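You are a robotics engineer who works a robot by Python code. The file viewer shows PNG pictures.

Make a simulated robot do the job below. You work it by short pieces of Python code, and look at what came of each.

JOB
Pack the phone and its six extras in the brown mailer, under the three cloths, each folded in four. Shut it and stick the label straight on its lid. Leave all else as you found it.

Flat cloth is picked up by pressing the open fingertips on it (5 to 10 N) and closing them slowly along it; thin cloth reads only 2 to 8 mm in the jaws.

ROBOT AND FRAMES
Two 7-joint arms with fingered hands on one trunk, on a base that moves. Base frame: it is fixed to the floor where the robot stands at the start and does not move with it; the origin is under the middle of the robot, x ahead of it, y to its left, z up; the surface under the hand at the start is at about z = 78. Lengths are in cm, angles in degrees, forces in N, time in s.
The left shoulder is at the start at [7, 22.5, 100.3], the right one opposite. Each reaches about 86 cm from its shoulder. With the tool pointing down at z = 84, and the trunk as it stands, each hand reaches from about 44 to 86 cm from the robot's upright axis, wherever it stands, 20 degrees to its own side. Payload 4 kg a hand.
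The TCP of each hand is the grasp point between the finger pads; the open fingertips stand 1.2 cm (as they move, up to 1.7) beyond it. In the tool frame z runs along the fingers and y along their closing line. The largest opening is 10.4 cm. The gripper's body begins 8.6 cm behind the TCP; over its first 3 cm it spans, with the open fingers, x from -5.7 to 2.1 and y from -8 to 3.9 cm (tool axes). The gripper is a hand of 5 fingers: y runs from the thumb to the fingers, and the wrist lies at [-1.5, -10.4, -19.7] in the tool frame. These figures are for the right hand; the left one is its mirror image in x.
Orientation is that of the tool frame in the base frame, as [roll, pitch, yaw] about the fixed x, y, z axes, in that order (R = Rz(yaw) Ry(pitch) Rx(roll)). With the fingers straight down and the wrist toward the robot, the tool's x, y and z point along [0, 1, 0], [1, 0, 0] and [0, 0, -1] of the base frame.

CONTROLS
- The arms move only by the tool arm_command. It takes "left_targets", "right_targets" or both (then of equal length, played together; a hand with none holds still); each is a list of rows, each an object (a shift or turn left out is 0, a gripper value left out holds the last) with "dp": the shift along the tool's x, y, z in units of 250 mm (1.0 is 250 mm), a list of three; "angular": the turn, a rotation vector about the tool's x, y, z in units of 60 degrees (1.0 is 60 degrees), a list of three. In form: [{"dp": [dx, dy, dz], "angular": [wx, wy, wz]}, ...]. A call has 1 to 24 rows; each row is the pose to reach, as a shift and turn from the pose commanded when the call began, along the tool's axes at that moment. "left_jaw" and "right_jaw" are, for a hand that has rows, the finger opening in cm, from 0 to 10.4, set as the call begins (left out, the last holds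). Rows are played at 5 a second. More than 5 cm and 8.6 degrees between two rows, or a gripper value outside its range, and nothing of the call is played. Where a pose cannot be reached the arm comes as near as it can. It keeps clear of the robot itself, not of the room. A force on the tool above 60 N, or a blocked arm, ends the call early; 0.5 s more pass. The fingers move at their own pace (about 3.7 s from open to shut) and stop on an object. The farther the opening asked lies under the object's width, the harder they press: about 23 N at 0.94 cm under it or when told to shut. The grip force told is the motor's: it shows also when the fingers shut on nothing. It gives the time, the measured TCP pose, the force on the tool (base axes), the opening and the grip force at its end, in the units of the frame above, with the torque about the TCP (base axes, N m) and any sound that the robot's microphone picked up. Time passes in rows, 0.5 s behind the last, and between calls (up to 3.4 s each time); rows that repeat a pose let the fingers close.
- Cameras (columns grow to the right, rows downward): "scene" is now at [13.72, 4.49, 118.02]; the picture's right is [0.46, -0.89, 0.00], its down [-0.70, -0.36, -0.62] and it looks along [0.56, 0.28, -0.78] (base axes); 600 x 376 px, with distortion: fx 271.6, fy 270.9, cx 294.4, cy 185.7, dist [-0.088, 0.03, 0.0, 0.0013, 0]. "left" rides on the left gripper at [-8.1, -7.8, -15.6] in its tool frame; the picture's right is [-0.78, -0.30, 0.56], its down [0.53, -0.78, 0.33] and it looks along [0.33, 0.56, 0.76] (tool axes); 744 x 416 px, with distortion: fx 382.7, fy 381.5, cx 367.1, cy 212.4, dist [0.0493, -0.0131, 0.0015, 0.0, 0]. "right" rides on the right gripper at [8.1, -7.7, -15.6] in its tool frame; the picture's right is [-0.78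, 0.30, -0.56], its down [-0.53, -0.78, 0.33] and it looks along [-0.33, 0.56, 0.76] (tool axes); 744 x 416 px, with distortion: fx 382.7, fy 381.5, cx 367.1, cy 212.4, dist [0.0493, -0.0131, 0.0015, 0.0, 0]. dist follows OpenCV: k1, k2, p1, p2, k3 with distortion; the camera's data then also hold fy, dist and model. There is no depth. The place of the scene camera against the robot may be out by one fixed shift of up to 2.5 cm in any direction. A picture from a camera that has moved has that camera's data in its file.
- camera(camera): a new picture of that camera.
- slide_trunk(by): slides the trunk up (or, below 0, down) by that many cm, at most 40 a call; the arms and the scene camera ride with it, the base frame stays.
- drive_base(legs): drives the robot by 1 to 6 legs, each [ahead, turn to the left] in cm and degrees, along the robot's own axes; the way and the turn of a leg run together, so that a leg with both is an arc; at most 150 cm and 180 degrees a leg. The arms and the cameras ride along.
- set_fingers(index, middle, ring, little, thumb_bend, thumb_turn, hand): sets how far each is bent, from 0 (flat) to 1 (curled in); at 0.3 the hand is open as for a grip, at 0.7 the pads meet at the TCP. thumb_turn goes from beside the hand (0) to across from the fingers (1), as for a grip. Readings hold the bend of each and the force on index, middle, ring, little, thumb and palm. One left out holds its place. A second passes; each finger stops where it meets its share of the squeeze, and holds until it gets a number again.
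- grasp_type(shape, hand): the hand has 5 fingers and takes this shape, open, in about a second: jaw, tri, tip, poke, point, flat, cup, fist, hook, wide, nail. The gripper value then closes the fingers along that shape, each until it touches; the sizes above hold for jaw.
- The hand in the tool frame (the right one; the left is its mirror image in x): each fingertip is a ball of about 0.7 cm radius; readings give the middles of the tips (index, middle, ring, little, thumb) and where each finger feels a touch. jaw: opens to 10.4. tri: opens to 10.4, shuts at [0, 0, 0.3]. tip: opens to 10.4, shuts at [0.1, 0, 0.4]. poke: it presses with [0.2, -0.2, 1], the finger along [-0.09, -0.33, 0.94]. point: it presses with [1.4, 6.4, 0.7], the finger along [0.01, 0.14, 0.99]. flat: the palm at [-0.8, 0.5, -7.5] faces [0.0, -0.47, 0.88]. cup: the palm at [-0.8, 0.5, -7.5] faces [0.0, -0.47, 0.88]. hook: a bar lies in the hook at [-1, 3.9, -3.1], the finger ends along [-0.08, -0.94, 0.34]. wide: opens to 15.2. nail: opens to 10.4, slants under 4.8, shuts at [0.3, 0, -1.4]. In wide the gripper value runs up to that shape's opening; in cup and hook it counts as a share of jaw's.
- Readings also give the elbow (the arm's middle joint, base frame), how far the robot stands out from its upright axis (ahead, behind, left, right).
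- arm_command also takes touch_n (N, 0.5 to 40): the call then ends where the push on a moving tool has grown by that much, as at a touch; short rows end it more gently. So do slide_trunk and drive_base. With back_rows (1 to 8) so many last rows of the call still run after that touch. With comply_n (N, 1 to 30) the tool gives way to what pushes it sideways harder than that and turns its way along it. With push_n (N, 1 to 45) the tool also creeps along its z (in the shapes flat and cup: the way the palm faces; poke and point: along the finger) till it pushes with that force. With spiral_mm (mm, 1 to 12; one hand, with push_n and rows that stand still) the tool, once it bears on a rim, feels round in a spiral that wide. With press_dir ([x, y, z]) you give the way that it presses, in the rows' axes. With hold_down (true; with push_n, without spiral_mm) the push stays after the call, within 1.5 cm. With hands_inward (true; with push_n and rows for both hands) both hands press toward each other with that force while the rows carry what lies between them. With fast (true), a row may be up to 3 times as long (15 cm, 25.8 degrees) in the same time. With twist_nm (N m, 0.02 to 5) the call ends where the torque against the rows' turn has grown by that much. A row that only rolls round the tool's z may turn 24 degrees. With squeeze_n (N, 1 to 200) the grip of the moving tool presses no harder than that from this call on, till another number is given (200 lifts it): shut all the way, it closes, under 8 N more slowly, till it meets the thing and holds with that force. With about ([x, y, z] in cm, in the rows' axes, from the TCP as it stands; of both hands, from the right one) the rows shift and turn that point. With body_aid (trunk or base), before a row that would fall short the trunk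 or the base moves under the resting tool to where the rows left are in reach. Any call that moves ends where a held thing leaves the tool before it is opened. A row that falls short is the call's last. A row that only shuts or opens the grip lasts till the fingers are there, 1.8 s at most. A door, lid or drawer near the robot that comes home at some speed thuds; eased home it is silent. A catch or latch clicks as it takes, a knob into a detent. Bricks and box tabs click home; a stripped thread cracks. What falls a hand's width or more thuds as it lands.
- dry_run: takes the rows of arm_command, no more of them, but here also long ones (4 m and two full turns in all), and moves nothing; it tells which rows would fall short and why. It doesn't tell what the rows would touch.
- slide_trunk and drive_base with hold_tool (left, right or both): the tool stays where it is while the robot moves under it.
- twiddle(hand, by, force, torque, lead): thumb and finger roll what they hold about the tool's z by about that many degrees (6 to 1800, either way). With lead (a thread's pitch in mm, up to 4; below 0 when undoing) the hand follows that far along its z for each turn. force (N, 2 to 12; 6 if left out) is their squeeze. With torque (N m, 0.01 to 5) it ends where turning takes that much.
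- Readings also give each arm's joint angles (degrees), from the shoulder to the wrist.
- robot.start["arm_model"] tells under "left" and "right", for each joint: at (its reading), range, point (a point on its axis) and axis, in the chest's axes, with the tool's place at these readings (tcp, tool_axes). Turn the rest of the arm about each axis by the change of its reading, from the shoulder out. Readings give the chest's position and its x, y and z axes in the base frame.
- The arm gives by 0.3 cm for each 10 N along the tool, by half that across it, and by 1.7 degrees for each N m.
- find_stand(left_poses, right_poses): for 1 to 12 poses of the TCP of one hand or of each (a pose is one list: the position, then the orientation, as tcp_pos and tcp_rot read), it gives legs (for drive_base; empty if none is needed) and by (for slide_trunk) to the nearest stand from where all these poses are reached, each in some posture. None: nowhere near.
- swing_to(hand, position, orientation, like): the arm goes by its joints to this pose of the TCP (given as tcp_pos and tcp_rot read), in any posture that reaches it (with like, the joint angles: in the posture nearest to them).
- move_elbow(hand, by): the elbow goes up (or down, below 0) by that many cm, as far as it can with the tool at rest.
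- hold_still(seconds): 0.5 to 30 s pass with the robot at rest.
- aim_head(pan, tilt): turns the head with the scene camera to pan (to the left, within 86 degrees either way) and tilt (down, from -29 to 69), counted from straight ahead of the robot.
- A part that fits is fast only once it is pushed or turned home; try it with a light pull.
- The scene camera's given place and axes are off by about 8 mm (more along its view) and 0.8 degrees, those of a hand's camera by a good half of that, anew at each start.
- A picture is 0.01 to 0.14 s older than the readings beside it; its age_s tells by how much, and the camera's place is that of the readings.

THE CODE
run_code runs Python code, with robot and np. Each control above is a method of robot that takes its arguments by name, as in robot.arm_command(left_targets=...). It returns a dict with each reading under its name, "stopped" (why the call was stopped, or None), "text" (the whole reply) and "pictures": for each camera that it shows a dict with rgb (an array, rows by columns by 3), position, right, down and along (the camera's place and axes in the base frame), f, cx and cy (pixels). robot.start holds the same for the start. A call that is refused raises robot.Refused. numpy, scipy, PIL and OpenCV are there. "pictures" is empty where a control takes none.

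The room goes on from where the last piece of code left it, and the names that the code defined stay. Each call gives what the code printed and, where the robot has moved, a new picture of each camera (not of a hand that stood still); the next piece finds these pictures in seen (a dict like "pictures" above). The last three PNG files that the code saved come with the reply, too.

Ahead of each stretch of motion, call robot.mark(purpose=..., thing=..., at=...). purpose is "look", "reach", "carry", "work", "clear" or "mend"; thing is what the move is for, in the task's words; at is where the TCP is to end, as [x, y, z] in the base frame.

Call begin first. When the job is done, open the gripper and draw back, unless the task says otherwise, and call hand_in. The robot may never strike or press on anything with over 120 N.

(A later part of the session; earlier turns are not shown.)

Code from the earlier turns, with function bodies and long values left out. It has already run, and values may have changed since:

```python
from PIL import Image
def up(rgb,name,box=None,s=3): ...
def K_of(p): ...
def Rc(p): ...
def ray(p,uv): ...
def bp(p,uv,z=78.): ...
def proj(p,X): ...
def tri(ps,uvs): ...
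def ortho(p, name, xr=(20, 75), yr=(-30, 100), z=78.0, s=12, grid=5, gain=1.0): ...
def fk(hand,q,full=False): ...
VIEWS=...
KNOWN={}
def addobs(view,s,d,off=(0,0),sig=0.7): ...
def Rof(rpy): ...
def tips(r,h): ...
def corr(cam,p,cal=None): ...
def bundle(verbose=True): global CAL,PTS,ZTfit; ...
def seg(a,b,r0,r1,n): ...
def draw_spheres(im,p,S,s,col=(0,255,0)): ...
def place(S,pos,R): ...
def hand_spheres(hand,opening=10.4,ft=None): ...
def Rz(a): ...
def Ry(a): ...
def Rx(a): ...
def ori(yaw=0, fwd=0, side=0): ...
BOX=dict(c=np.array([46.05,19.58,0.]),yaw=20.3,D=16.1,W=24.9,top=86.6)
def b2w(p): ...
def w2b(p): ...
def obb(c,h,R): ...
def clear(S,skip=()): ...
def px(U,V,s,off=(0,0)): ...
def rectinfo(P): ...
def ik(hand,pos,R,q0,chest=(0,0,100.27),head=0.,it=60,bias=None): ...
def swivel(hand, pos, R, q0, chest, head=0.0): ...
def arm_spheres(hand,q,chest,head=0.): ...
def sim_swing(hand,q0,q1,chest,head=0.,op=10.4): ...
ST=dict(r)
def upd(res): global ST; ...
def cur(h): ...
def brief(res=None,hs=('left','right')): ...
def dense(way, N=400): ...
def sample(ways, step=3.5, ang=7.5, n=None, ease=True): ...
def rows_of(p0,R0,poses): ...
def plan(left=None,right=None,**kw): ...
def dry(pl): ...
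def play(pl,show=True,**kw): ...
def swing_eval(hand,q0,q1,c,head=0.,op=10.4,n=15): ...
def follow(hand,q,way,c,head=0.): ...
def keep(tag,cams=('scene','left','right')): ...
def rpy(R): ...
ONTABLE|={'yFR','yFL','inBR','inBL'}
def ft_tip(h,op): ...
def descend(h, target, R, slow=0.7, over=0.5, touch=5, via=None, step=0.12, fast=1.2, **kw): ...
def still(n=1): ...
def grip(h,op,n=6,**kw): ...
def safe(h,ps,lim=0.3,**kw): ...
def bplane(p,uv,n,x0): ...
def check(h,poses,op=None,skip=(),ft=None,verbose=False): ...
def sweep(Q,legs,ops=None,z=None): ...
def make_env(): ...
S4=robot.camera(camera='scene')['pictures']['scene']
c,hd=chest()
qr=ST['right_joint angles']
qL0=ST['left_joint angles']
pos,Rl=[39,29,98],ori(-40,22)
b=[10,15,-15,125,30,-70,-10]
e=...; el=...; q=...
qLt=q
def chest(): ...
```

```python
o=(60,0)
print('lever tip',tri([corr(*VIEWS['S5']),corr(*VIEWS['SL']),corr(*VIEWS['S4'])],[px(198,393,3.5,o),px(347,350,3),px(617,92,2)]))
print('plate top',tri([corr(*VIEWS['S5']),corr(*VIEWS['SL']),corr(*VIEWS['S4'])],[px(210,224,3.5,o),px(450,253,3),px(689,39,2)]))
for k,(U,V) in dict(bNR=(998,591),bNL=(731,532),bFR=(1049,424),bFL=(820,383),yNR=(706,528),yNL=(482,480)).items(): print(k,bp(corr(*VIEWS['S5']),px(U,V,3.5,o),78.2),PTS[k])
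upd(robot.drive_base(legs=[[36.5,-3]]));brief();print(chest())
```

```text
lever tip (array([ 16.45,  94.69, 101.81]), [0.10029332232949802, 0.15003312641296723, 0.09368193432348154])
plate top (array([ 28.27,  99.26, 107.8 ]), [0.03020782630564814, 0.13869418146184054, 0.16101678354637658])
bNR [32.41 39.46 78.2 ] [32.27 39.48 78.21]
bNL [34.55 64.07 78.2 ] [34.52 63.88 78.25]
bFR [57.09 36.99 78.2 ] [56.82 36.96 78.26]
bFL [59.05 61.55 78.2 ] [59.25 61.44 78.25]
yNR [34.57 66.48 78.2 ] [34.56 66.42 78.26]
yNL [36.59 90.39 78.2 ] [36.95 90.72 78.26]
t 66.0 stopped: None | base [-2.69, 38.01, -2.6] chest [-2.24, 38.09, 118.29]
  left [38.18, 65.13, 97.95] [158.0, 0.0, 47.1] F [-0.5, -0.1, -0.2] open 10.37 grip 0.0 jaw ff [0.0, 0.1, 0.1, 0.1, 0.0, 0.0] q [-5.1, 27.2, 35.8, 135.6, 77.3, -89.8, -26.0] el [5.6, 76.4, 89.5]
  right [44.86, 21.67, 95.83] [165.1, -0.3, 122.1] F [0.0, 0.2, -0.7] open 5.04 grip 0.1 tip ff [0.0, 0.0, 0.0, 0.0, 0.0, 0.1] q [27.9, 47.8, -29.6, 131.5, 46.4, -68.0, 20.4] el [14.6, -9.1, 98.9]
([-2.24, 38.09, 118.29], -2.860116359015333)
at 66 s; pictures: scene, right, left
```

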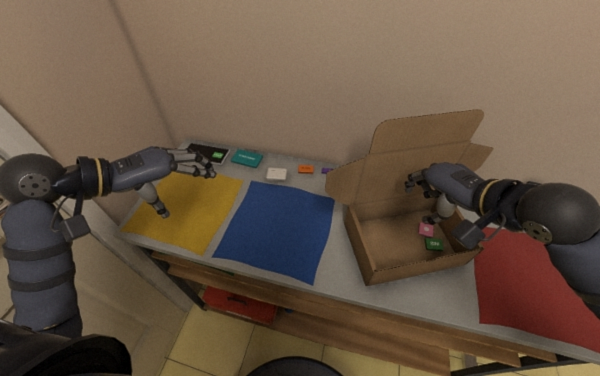

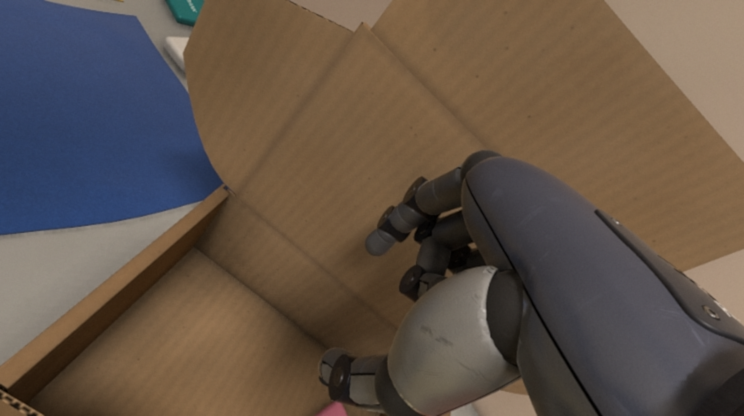

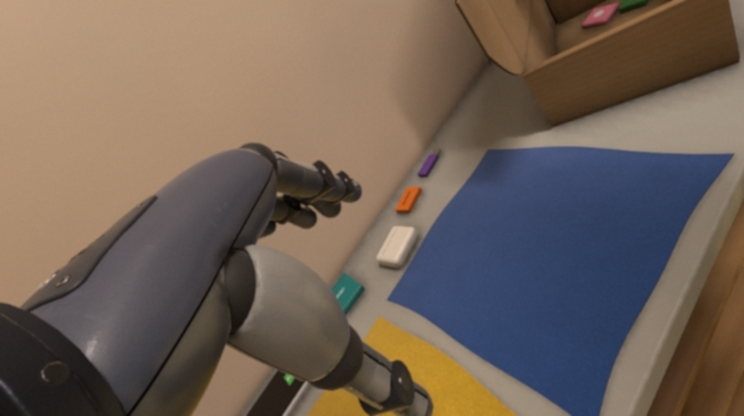

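```python
keep('6');ST6=dict(ST)
_make_env5=make_env
def make_env():
    E=_make_env5();Rt=Rz(-4.9)
    E['wallL']=obb(np.array([28.3,97.5,100])+Rt@[0,10,0],[300,10,100],Rt)
    E['handle']=obb([22.5,96,101.8],[8,3,2],Rt)
    return E
ENV=make_env()
up(VIEWS['L6'][1]['rgb'],'a.png',box=(300,130,520,350),s=6)
up(VIEWS['S6'][1]['rgb'],'b.png',box=(160,125,380,215),s=8)
up(VIEWS['L6'][1]['rgb'],'c.png',s=2.4)
```

```text
at 66 s; pictures: a.png, b.png, c.png
```

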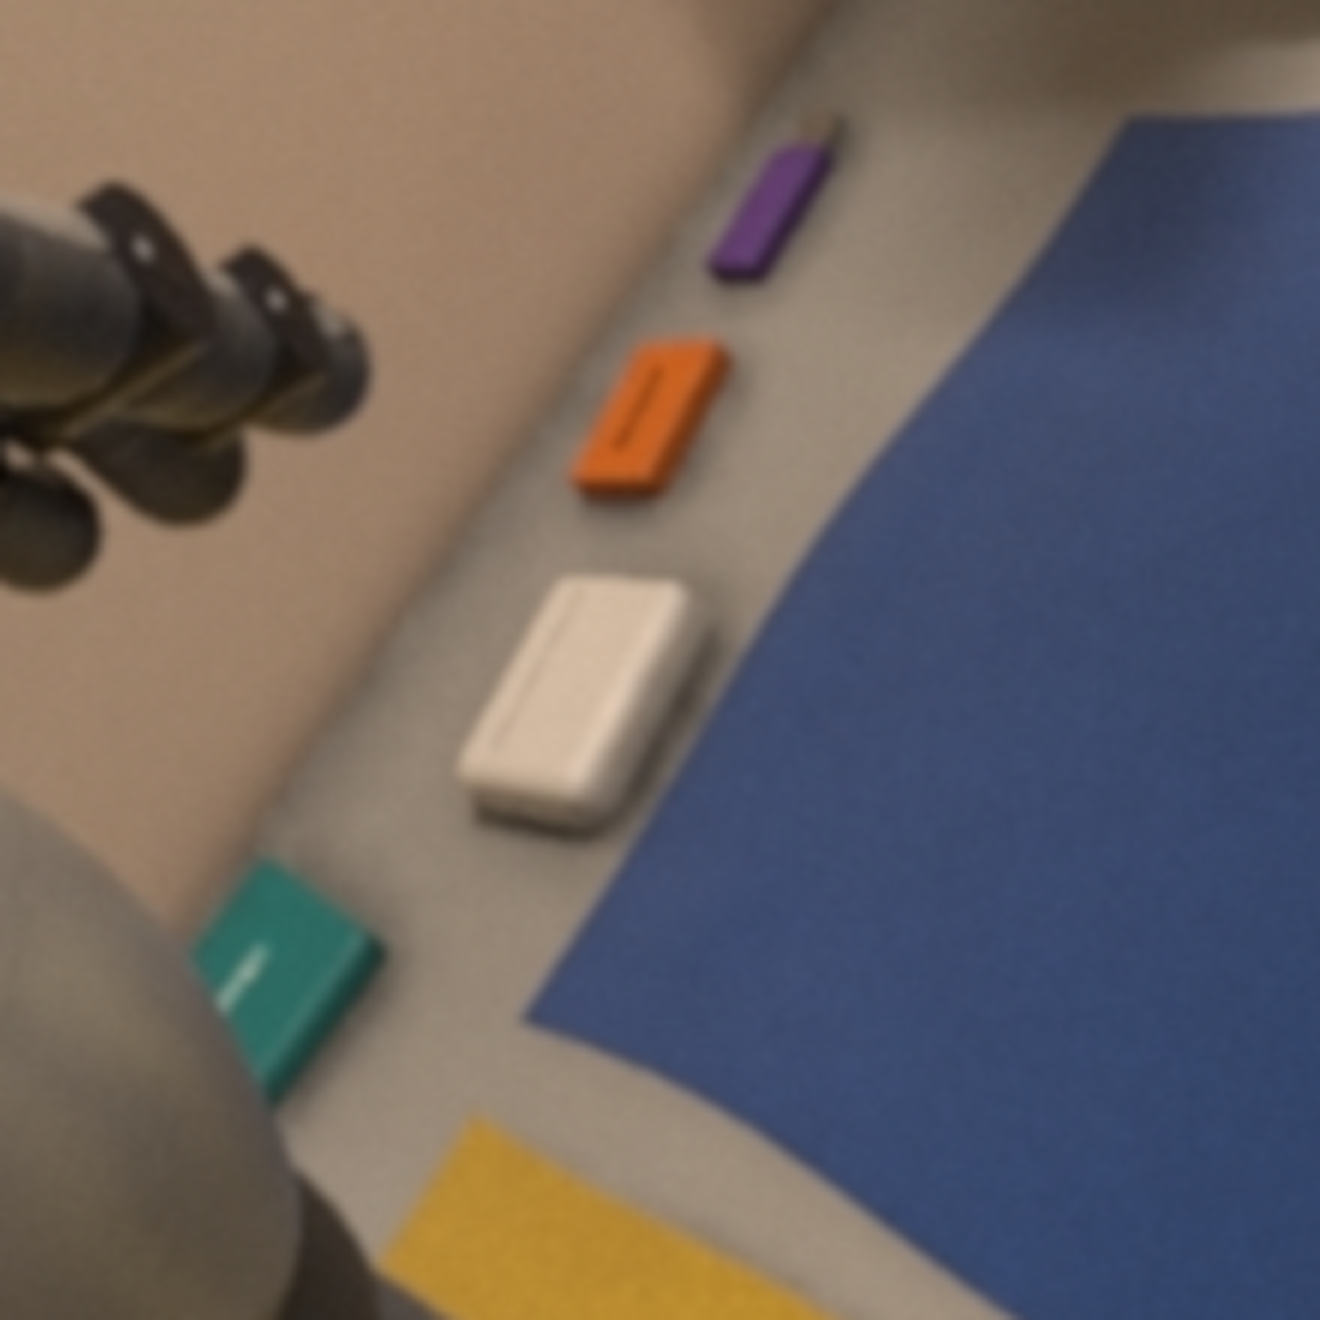

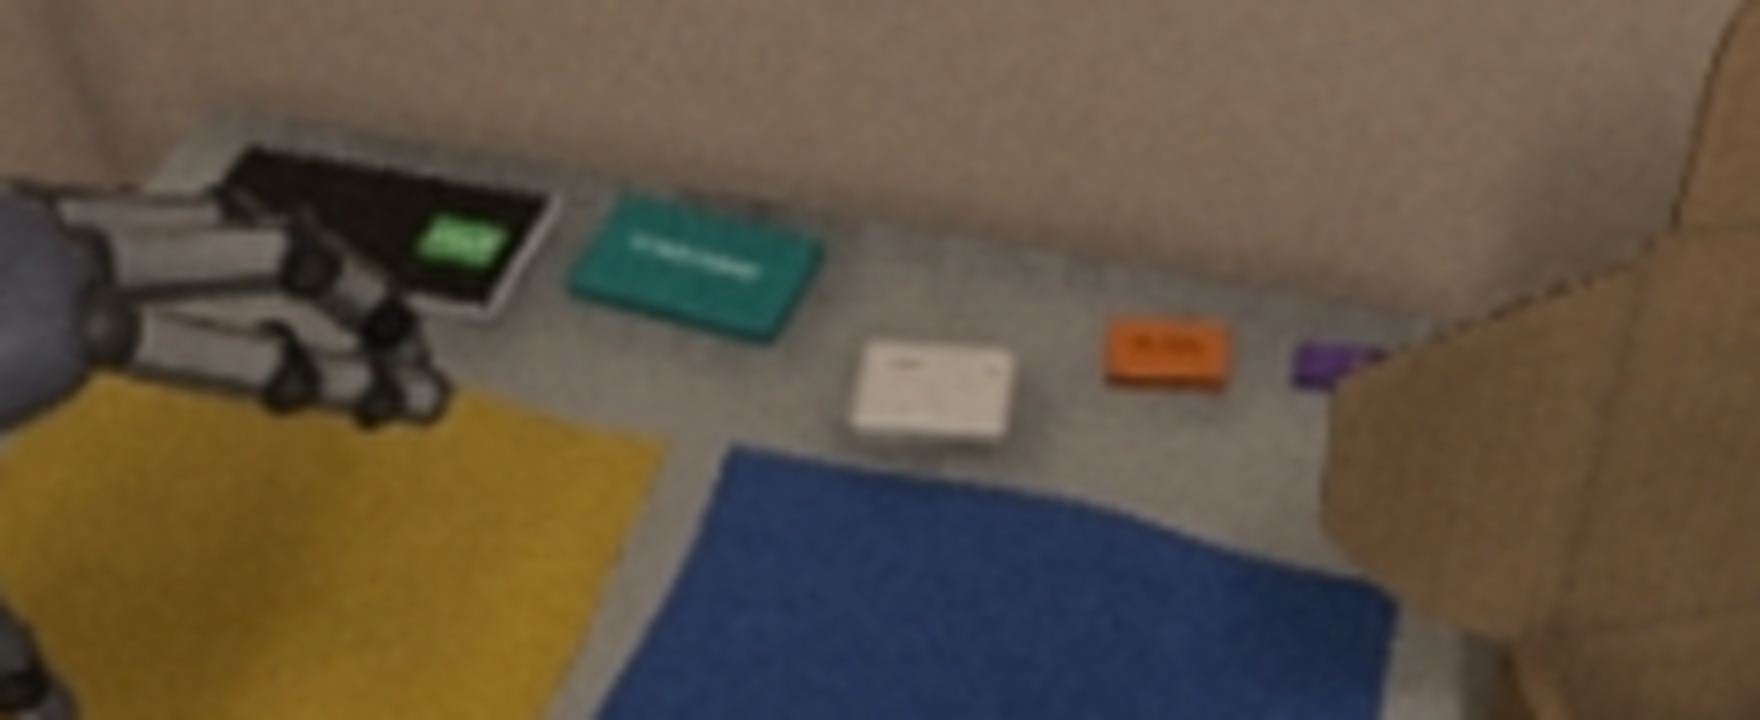

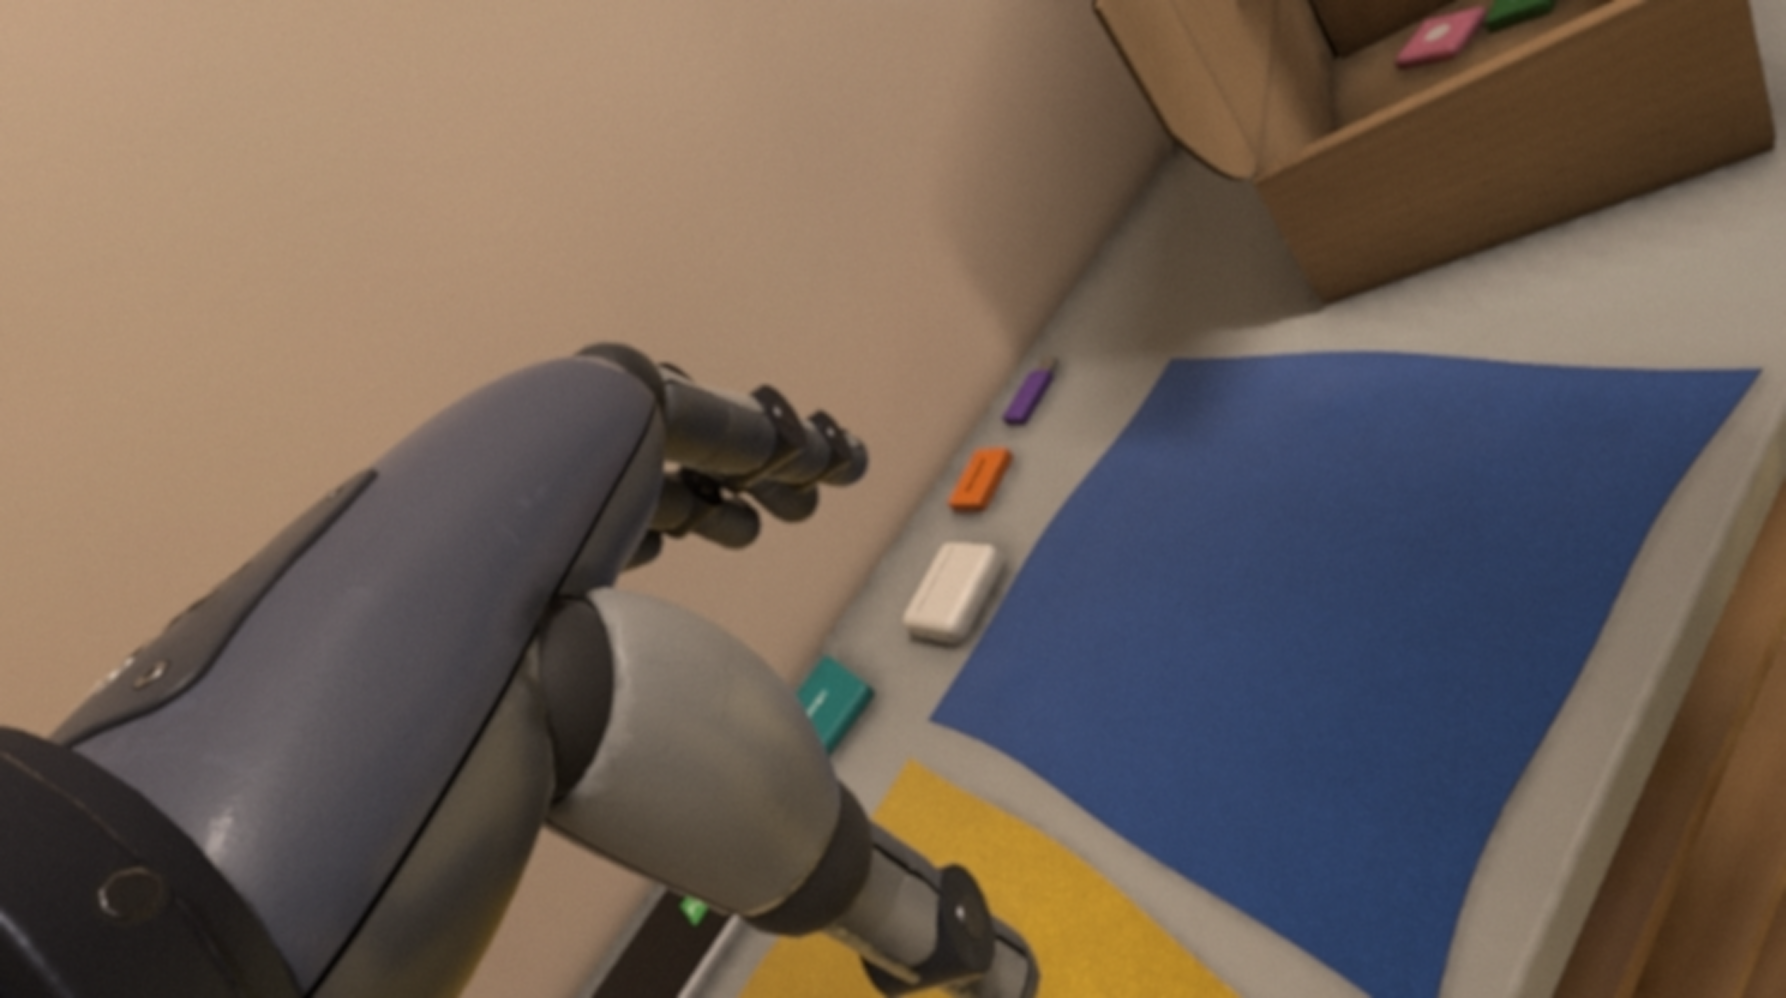

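```python
addobs('L6',2.4,dict(bFR=(1169,358),bNR=(1763,369),bFL=(929,719),yFR=(911,758),BLt=(1257,183),FLb=(1775,147),wL=(1094,6),BLb=(1325,303)));ONTABLE.add('BLb')
addobs('L0',2.4,dict(BLb=(1205,292)))
addobs('S6',8,dict(bFL=(731,444),yFR=(669,438),bFR=(1398,601),wL=(1337,378),wL2=(1320,520),ocen=(1168,345),tcen=(697,257)),off=(160,125))
addobs('L6',6,dict(ocen=(641,410)),off=(300,130));addobs('L1',7,dict(ocen=(1120,482)),off=(250,90));addobs('L0',2.4,dict(ocen=(810,222)))
addobs('S4',2,dict(tcen=(951,307)));addobs('S1',3,dict(tcen=(311,396)))
addobs('S5',3.5,dict(bNR=(998,591),bNL=(731,532),bFR=(1049,424),bFL=(820,383),yNR=(706,528),yNL=(482,480),wL=(1046,282),wR=(1467,259),FLt=(1152,534),FRt=(1436,502),FLb=(1136,598)),off=(60,0))
addobs('R6',1,dict(BLt=(223,184),lidL=(361,23)))
ZT=78.1;ZTsig=0.05
bundle();print(PTS['ocen'],PTS['tcen'],[(k,w2b(PTS[k])) for k in ('BLt','BRt','FLt','FRt','wL','wR','FLb','FRb')])
p=corr(*VIEWS['L6']);o=(300,130)
print('orange',rectinfo(bp(p,[px(*a,6,o) for a in [(572,477),(648,341),(720,338),(652,480)]],78.9)))
print('purple',rectinfo(bp(p,[px(*a,6,o) for a in [(706,262),(781,148),(822,142),(754,262)]],78.9)))
print('white',rectinfo(bp(p,[px(*a,6,o) for a in [(455,775),(560,573),(690,577),(585,792)]],80.1)))
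print('teal corners',bp(p,[px(*a,6,o) for a in [(268,855),(368,928)]],79.0))
print('edge',bp(p,[px(*a,6,o) for a in [(840,5),(590,370),(200,900)]],78.1),bp(p,[px(*a,2.4) for a in [(660,890),(585,990)]],78.1))
# wall corner line
A=[];b=[]
for v,uvs in (('S5',[px(533,20,3.5,(60,0)),px(585,280,3.5,(60,0))]),('SL',[px(845,20,3),px(857,400,3)]),('R1',[px(472,8,2.4),px(447,68,2.4)]),('S6',[(93,10),(168,140)])):
    p=corr(*VIEWS[v]);d=ray(p,uvs);n=np.c_[-d[:,1],d[:,0]];n/=np.linalg.norm(n,axis=1,keepdims=True)
    for nn in n: A.append(nn);b.append(nn@p['position'][:2])
x=np.linalg.lstsq(np.array(A),np.array(b),rcond=None)[0];print('corner',x,np.array(A)@x-b)
ortho(corr(*VIEWS['L6']),'a.png',xr=(56,76),yr=(34,72),z=78.9,s=40,grid=1,gain=1.3)
ortho(corr(*VIEWS['S6']),'b.png',xr=(56,76),yr=(50,92),z=78.9,s=40,grid=1,gain=1.5)
```

```text
{'scene': array([ 0.26,  0.23, -1.4 ,  0.18,  0.24, -0.98]), 'left': array([ 0.28, -0.24, -0.35,  0.48,  0.57, -0.12]), 'right': array([ 0.15, -0.41,  0.16, -0.34, -0.15, -0.  ]), 'shift': array([-0.59, -0.54,  0.66])} 78.15206502152417
rms 0.7969583750879821 [('S0', 'FLt', array([-2.24,  1.58])), ('S1', 'lidR', array([-0.53, -2.24])), ('S1', 'thR1', array([ 1.31, -1.99])), ('L1', 'lidL', array([-0.17,  3.35])), ('R1', 'BRt', array([2.18, 2.14])), ('R1', 'thR1', array([1.8 , 1.55])), ('R2', 'BRt', array([-1.37, -1.52])), ('L6', 'bFR', array([3.58, 0.07])), ('L6', 'FLb', array([-1.39,  2.15])), ('L6', 'BLb', array([-1.68,  1.37])), ('S5', 'FLt', array([ 0.04, -2.31])), ('S5', 'FLb', array([-2.58, -0.61])), ('R6', 'BLt', array([-2.02, -1.31])), ('R6', 'lidL', array([ 2.72, -0.3 ]))]
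[65.98 46.61 78.83] [67.37 65.25 79.12] [('BLt', array([ 7.92, 12.6 , 86.35])), ('BRt', array([  8.09, -12.4 ,  86.58])), ('FLt', array([-8.32, 12.48, 86.36])), ('FRt', array([ -8.15, -12.45,  86.49])), ('wL', array([ 7.79, 18.66, 99.15])), ('wR', array([  8.31, -18.55,  99.07])), ('FLb', array([-8.28, 12.4 , 78.37])), ('FRb', array([ -8.09, -12.48,  78.26]))]
orange {'c': array([65.88, 46.51, 78.9 ]), 'la': np.float64(4.37), 'ya': np.float64(-82.7), 'lb': np.float64(2.74), 'yb': np.float64(3.7)}
purple {'c': array([66.31, 39.84, 78.9 ]), 'la': np.float64(3.95), 'ya': np.float64(-88.6), 'lb': np.float64(1.6), 'yb': np.float64(1.9)}
white {'c': array([61.23, 54.62, 80.1 ]), 'la': np.float64(5.45), 'ya': np.float64(-82.6), 'lb': np.float64(4.16), 'yb': np.float64(6.3)}
teal corners [[69.2  60.51 79.  ]
 [64.2  61.2  79.  ]]
edge [[69.56 31.77 78.1 ]
 [70.18 44.87 78.1 ]
 [72.06 62.   78.1 ]] [[71.89 76.65 78.1 ]
 [72.78 83.03 78.1 ]]
corner [74.9  96.92] [ 1.16  0.98  0.87  0.79  0.34  0.53 -3.8  -0.71]
at 66 s; pictures: a.png, b.png
```

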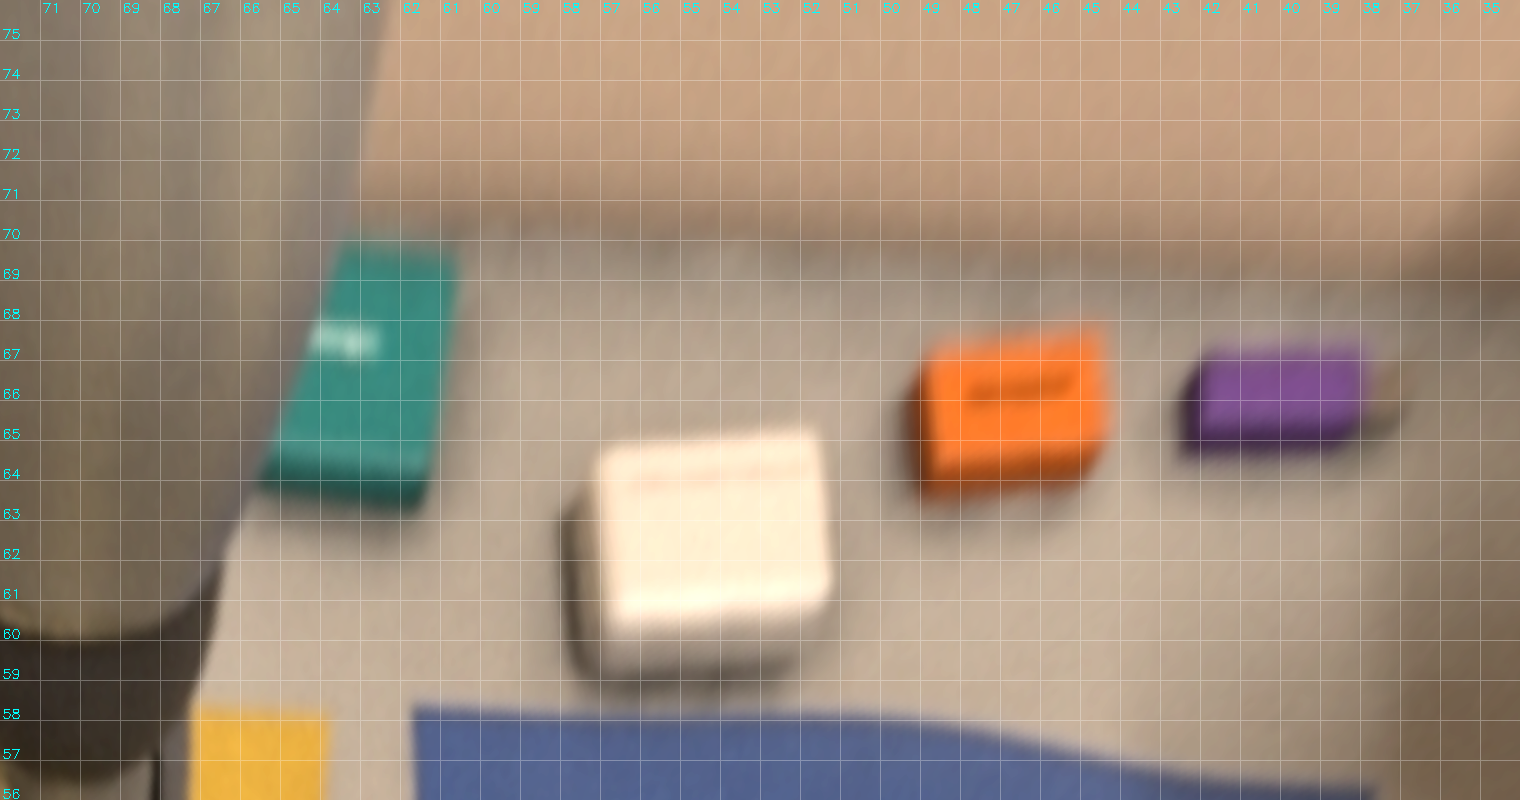

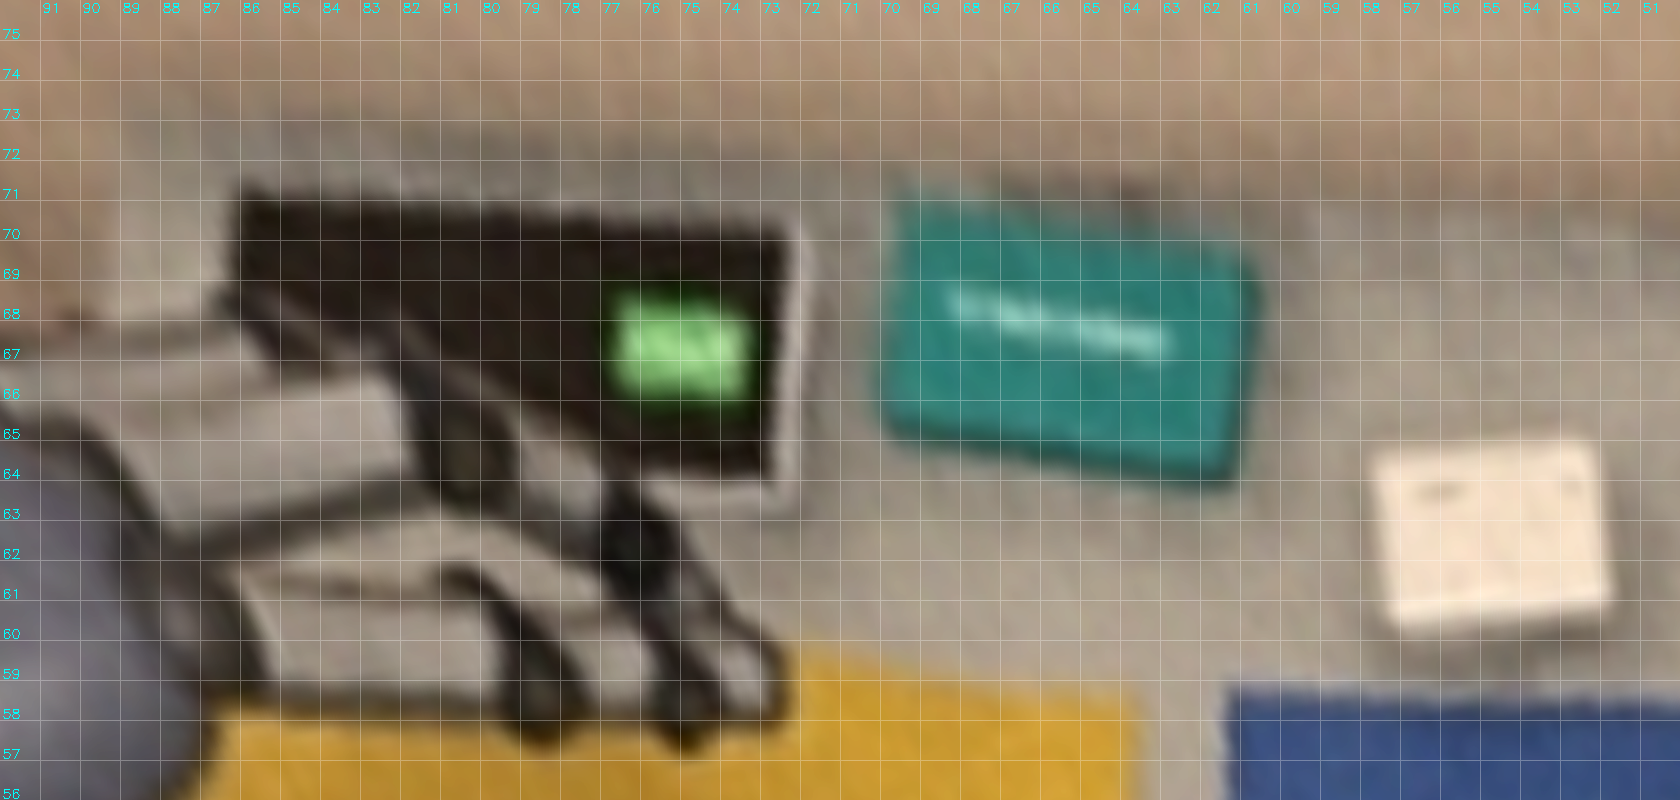

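```python
_make_env6=make_env
def make_env():
    E=_make_env6();Rt=Rz(-4.7)
    E['wall']=obb(np.array([67.0,0,100])+Rt@[10,0,0],[10,300,100],Rt)
    return E
BOX.update(c=np.array([46.0,19.6,0.]),yaw=20.4)
ENV=make_env()
Rph=ori(-4.7)
robot.mark(purpose="reach",thing="phone",at=[66.7,79.2,79.3])
pl=plan(left=[([54,75,93],ori(-18,10)),([65.0,79.3,85],Rph)],right=[([41,8,96],ori(25,15)),([42,-3,95],ori(10,15))],step=3)
safe('left',pl['left'],ft=ft_tip('left',10));safe('right',pl['right'],ft=ft_tip('right',5));dry(pl)
upd(robot.grasp_type(shape='tip',hand='left'))
play(pl,left_jaw=9.0);print(ST['left_fingertips'])
```

```text
left 13 rows; hand (2.19, 'wall', 23, 12) arm (8.11, 'handle', 9, 7) ikerr 0.02 q [ 37.  30.   1.  69.  33. -72. -14.] elbow [25. 76. 97.]
right 13 rows; hand (5.22, 'lid', 19, 0) arm (14.31, 'lid', 16, 0) ikerr 0.01 q [-31.  68.  30. 125.  63. -47.  13.] elbow [ -2. -15. 108.]
dry: every row is in reach
left fingertips at the last pose, as now bent (base frame): [[70.6, 78.2, 84.8], [70.9, 79.9, 84.7], [71.1, 81.6, 85.1], [70.9, 83.1, 87.0], [59.0, 79.8, 84.9]]
right fingertips at the last pose, as now bent (base frame): [[45.1, -2.4, 95.5], [40.5, -4.2, 99.5], [40.3, -5.8, 100.2], [40.1, -7.1, 100.8], [38.8, -3.6, 93.9]]
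t 70.0 stopped: None | base [-2.69, 38.01, -2.6] chest [-2.34, 38.1, 118.32]
  left [64.94, 79.26, 84.95] [-179.9, 0.1, 85.2] F [-0.8, -1.7, 0.3] open 8.93 grip 0.0 tip ff [0.0, 0.1, 0.0, 0.0, 0.0, 0.1] q [36.7, 30.5, 1.0, 68.6, 33.5, -72.3, -14.0] el [25.2, 76.0, 96.7]
  right [42.01, -3.01, 95.08] [164.9, -0.1, 100.0] F [1.2, -0.1, -0.6] open 5.04 grip 0.1 tip ff [0.0, 0.0, 0.0, 0.0, 0.0, 0.1] q [-28.9, 66.6, 29.0, 124.4, 63.0, -48.3, 11.3] el [-2.4, -15.1, 106.8]
  >> ["left joints allow a turn about the tool's z of: [50.0, -110.0]", "right joints allow a turn about the tool's z of: [140.0, -190.0]"]
[[-0.01, 5.23, 0.37], [0.87, -0.46, -4.65], [2.46, -0.68, -5.47], [3.61, -0.85, -6.22], [-0.03, -5.26, 0.21]]
at 70 s; pictures: scene, right, left
```

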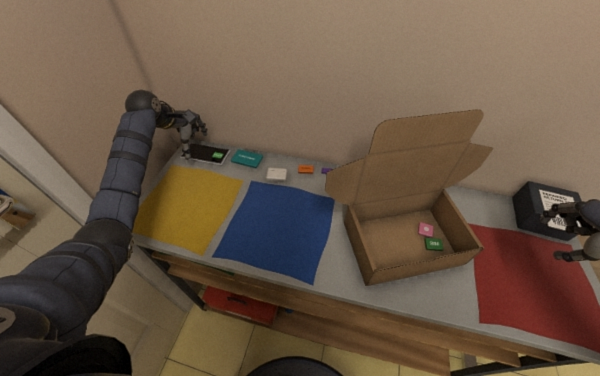

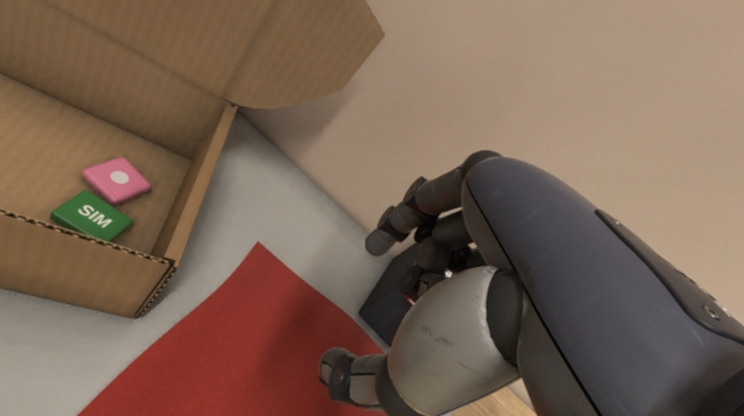

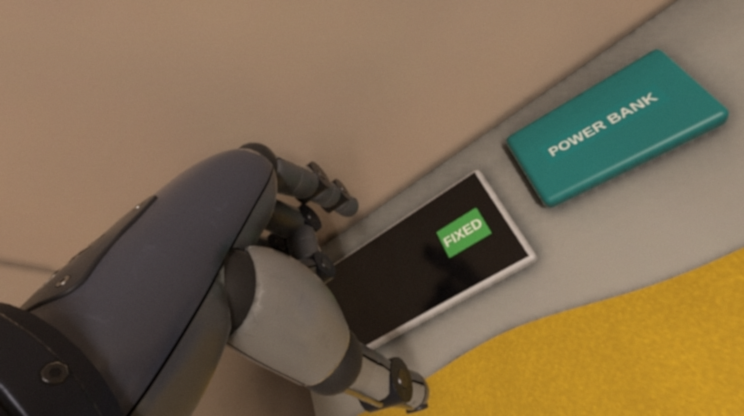

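```python
keep('7');ST7=dict(ST)
addobs('L7',1,dict(tcen=(606,124),fixed=(463,233)));addobs('S6',8,dict(fixed=(463,240)),off=(160,125));addobs('R1',2.4,dict(fixed=(430,150)));addobs('S4',2,dict(fixed=(922,269)));addobs('L1',7,dict(fixed=(213,1087)),off=(250,90))
addobs('L7',1,dict(ixL7=(347,206)),sig=1.5);KNOWN['ixL7']=tips(ST,'left')[0]
bundle();print(PTS['fixed'],PTS['tcen'])
ortho(corr(*VIEWS['L7']),'a.png',xr=(58,77),yr=(58,92),z=79.0,s=48,grid=1,gain=1.3)
ortho(corr(*VIEWS['S7']),'b.png',xr=(58,77),yr=(58,92),z=79.0,s=48,grid=1,gain=1.5)
print(bp(corr(*VIEWS['L7']),[(675,2),(500,126),(400,190)],78.1))
```

```text
{'scene': array([ 0.27,  0.24, -1.41,  0.17,  0.24, -0.98]), 'left': array([ 0.25, -0.27, -0.38,  0.52,  0.57, -0.13]), 'right': array([ 0.15, -0.42,  0.15, -0.33, -0.18, -0.03]), 'shift': array([-0.59, -0.53,  0.66])} 78.16060247713843
rms 0.7884846705912492 [('S0', 'FLt', array([-2.24,  1.58])), ('S1', 'lidR', array([-0.52, -2.23])), ('S1', 'thR1', array([ 1.29, -1.9 ])), ('L1', 'lidL', array([-0.17,  3.63])), ('R1', 'BRt', array([2.18, 2.12])), ('R1', 'thR1', array([1.82, 1.56])), ('R2', 'BRt', array([-1.35, -1.48])), ('L6', 'bFR', array([3.52, 0.06])), ('L6', 'FLb', array([-1.4 ,  2.16])), ('L6', 'BLb', array([-1.77,  1.38])), ('S5', 'FLt', array([ 0.03, -2.3 ])), ('S5', 'FLb', array([-2.57, -0.62])), ('R6', 'BLt', array([-1.84, -1.52])), ('R6', 'lidL', array([ 2.73, -0.32]))]
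[66.98 74.8  79.05] [67.35 65.2  79.2 ]
[[71.66 58.04 78.1 ]
 [72.3  68.98 78.1 ]
 [73.3  77.11 78.1 ]]
at 70 s; pictures: a.png, b.png
```

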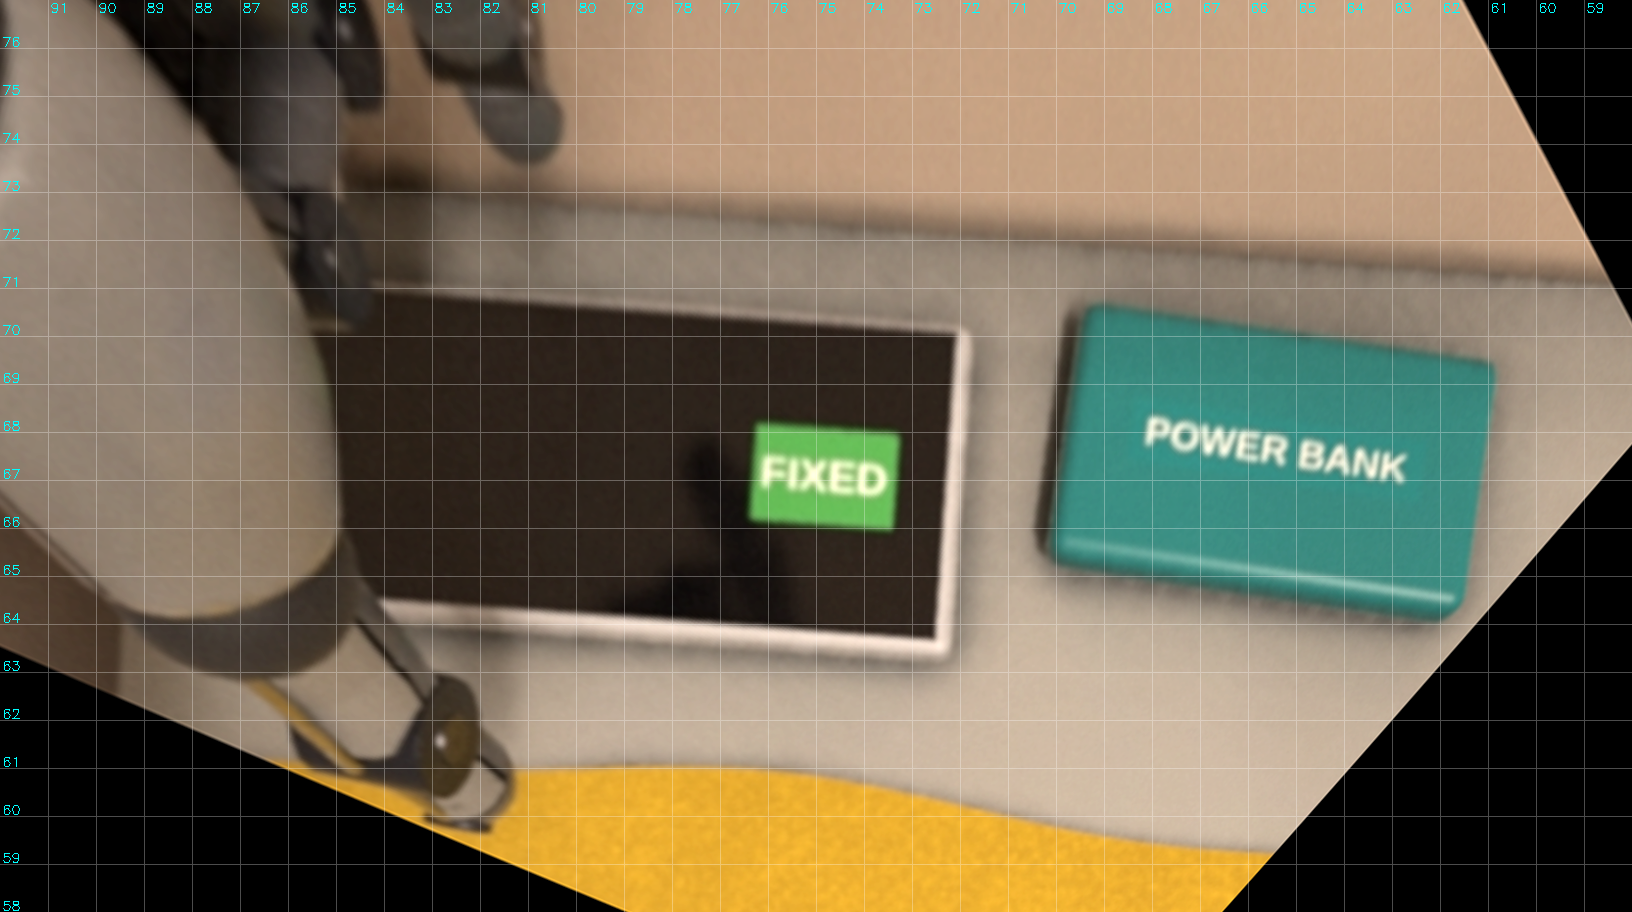

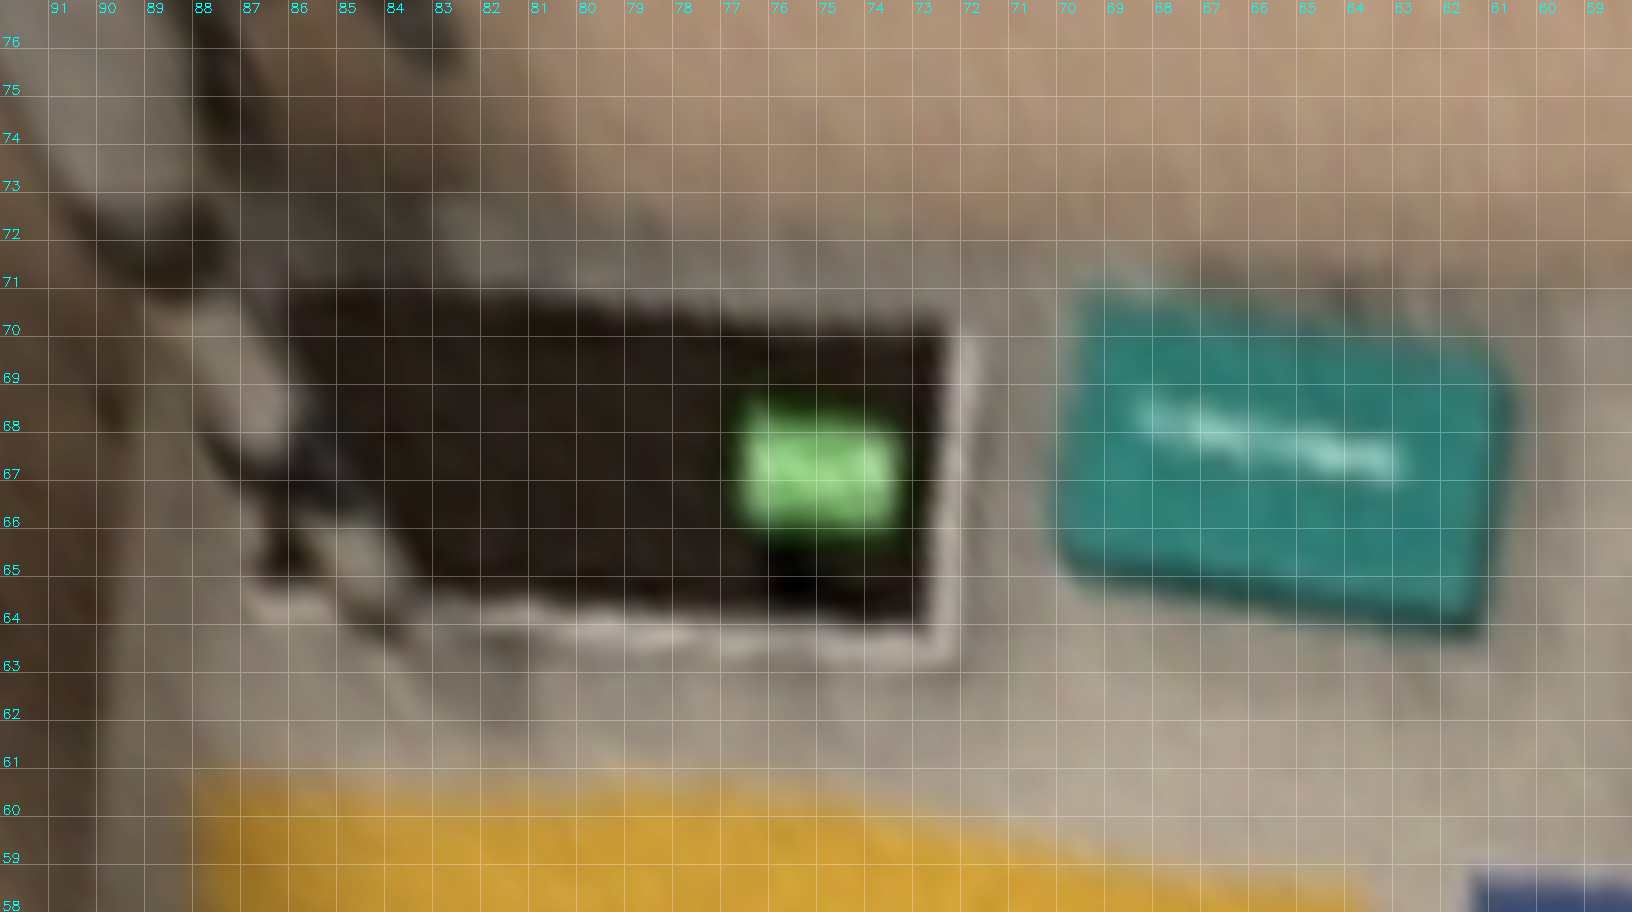

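```python
Rph=ori(-4.5);Tph=np.array([66.72,79.3,79.18])
descend('left',Tph,Rph,slow=1.3,over=0.3,step=.2,fast=1.5,via=[(Tph+[-.3,0,2.6],Rph)])
print(tips(ST,'left')[[0,4]])
```

```text
t 73.8 stopped: None | base [-2.69, 38.01, -2.6] chest [-2.34, 38.09, 118.32]
  left [66.82, 79.36, 78.99] [-180.0, 0.1, 85.6] F [-0.1, -0.7, 1.8] open 8.93 grip 0.0 tip ff [0.0, 0.1, 0.0, 0.0, 0.0, 0.1] q [38.7, 27.6, -0.4, 55.6, 32.8, -61.7, -18.6] el [26.4, 74.5, 96.7]
  >> ["left joints allow a turn about the tool's z of: [30.0, -90.0]"]
[[72.03 78.95 78.62]
 [61.42 79.77 78.71]]
at 74 s; pictures: scene, left
```

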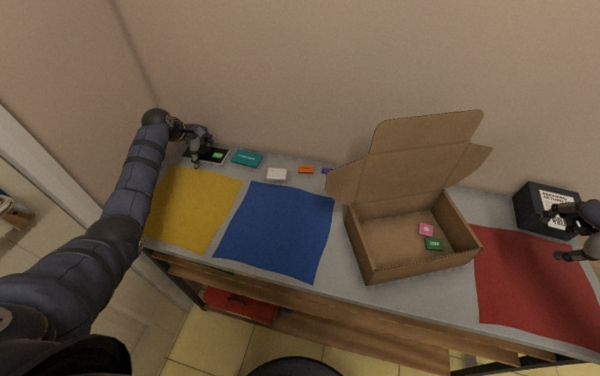

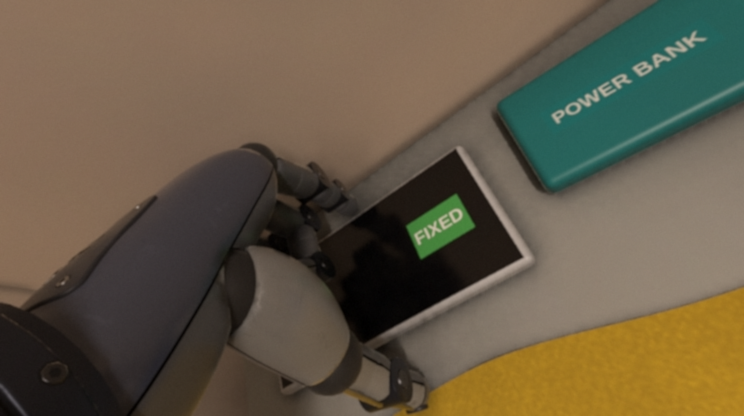

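```python
grip('left',0,n=8,squeeze_n=18);print(ST['left_fingertips'])
T=b2w([1.0,3.3,79.4])
robot.mark(purpose="carry",thing="phone",at=T.tolist())
p0,R0=cur('left')
play({'left':[(p0+[-.15*i,0,z],Rph) for i,z in enumerate((.3,.8,1.5,2.2))]})
```

```text
t 77.0 stopped: None | base [-2.69, 38.01, -2.6] chest [-2.38, 38.07, 118.32]
  left [66.79, 79.35, 79.11] [-179.8, 0.0, 85.7] F [-0.7, -0.9, 3.3] open 6.53 grip 17.8 tip ff [17.7, 0.0, 0.1, 0.1, 17.6, 0.0] q [38.9, 27.6, -0.5, 55.6, 32.7, -62.0, -18.5] el [26.4, 74.5, 96.8]
  >> ['left_mean force: [-0.73, -0.74, 2.82]', 'left_touch: [[0.0, 4.0, 0.36], -, -, -, [-0.03, -3.08, 0.28]]', 'right_mean force: [1.19, 0.01, -0.53]', "left joints allow a turn about the tool's z of: [30.0, -90.0]"]
[[0.02, 4.3, 0.35], [0.91, -0.3, -5.92], [2.45, -0.54, -6.53], [3.74, -0.56, -6.94], [-0.01, -3.67, 0.3]]
t 78.2 stopped: None | base [-2.69, 38.01, -2.6] chest [-2.32, 38.12, 118.32]
  left [66.3, 79.38, 81.05] [179.8, -0.1, 85.7] F [0.5, -0.1, -3.7] open 6.46 grip 18.1 tip ff [16.8, 0.1, 0.0, 0.0, 14.8, 0.1] q [37.6, 28.6, 0.0, 60.7, 32.7, -65.2, -16.6] el [25.8, 75.0, 96.6]
  >> ['left_touch: [[-0.03, 3.95, 0.43], -, -, -, [-0.01, -3.22, 0.53]]', "left joints allow a turn about the tool's z of: [40.0, -100.0]"]
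at 78 s; pictures: scene, left
```

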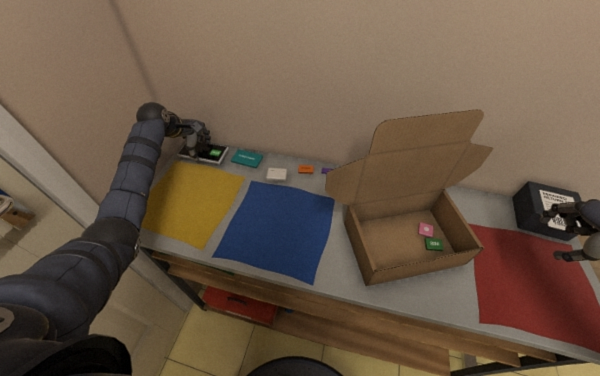

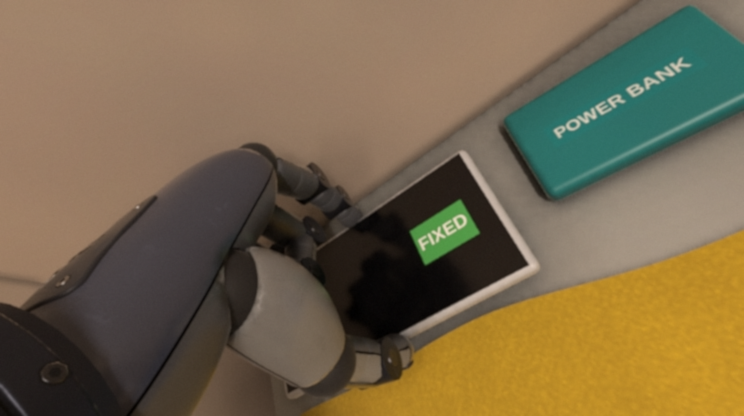

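```python
keep('8',('scene','left'))
up(seen['left']['rgb'],'a.png',box=(260,230,600,416),s=5)
a=ortho(corr(*VIEWS['S7']),None,xr=(28,76),yr=(56,96),z=78.2,s=18,grid=2,gain=1.5);b=ortho(corr(*VIEWS['S8']),None,xr=(28,76),yr=(56,96),z=78.2,s=18,grid=2,gain=1.5)
Image.fromarray(np.hstack([a,b])).save('b.png')
```

```text
at 78 s; pictures: a.png, b.png
```

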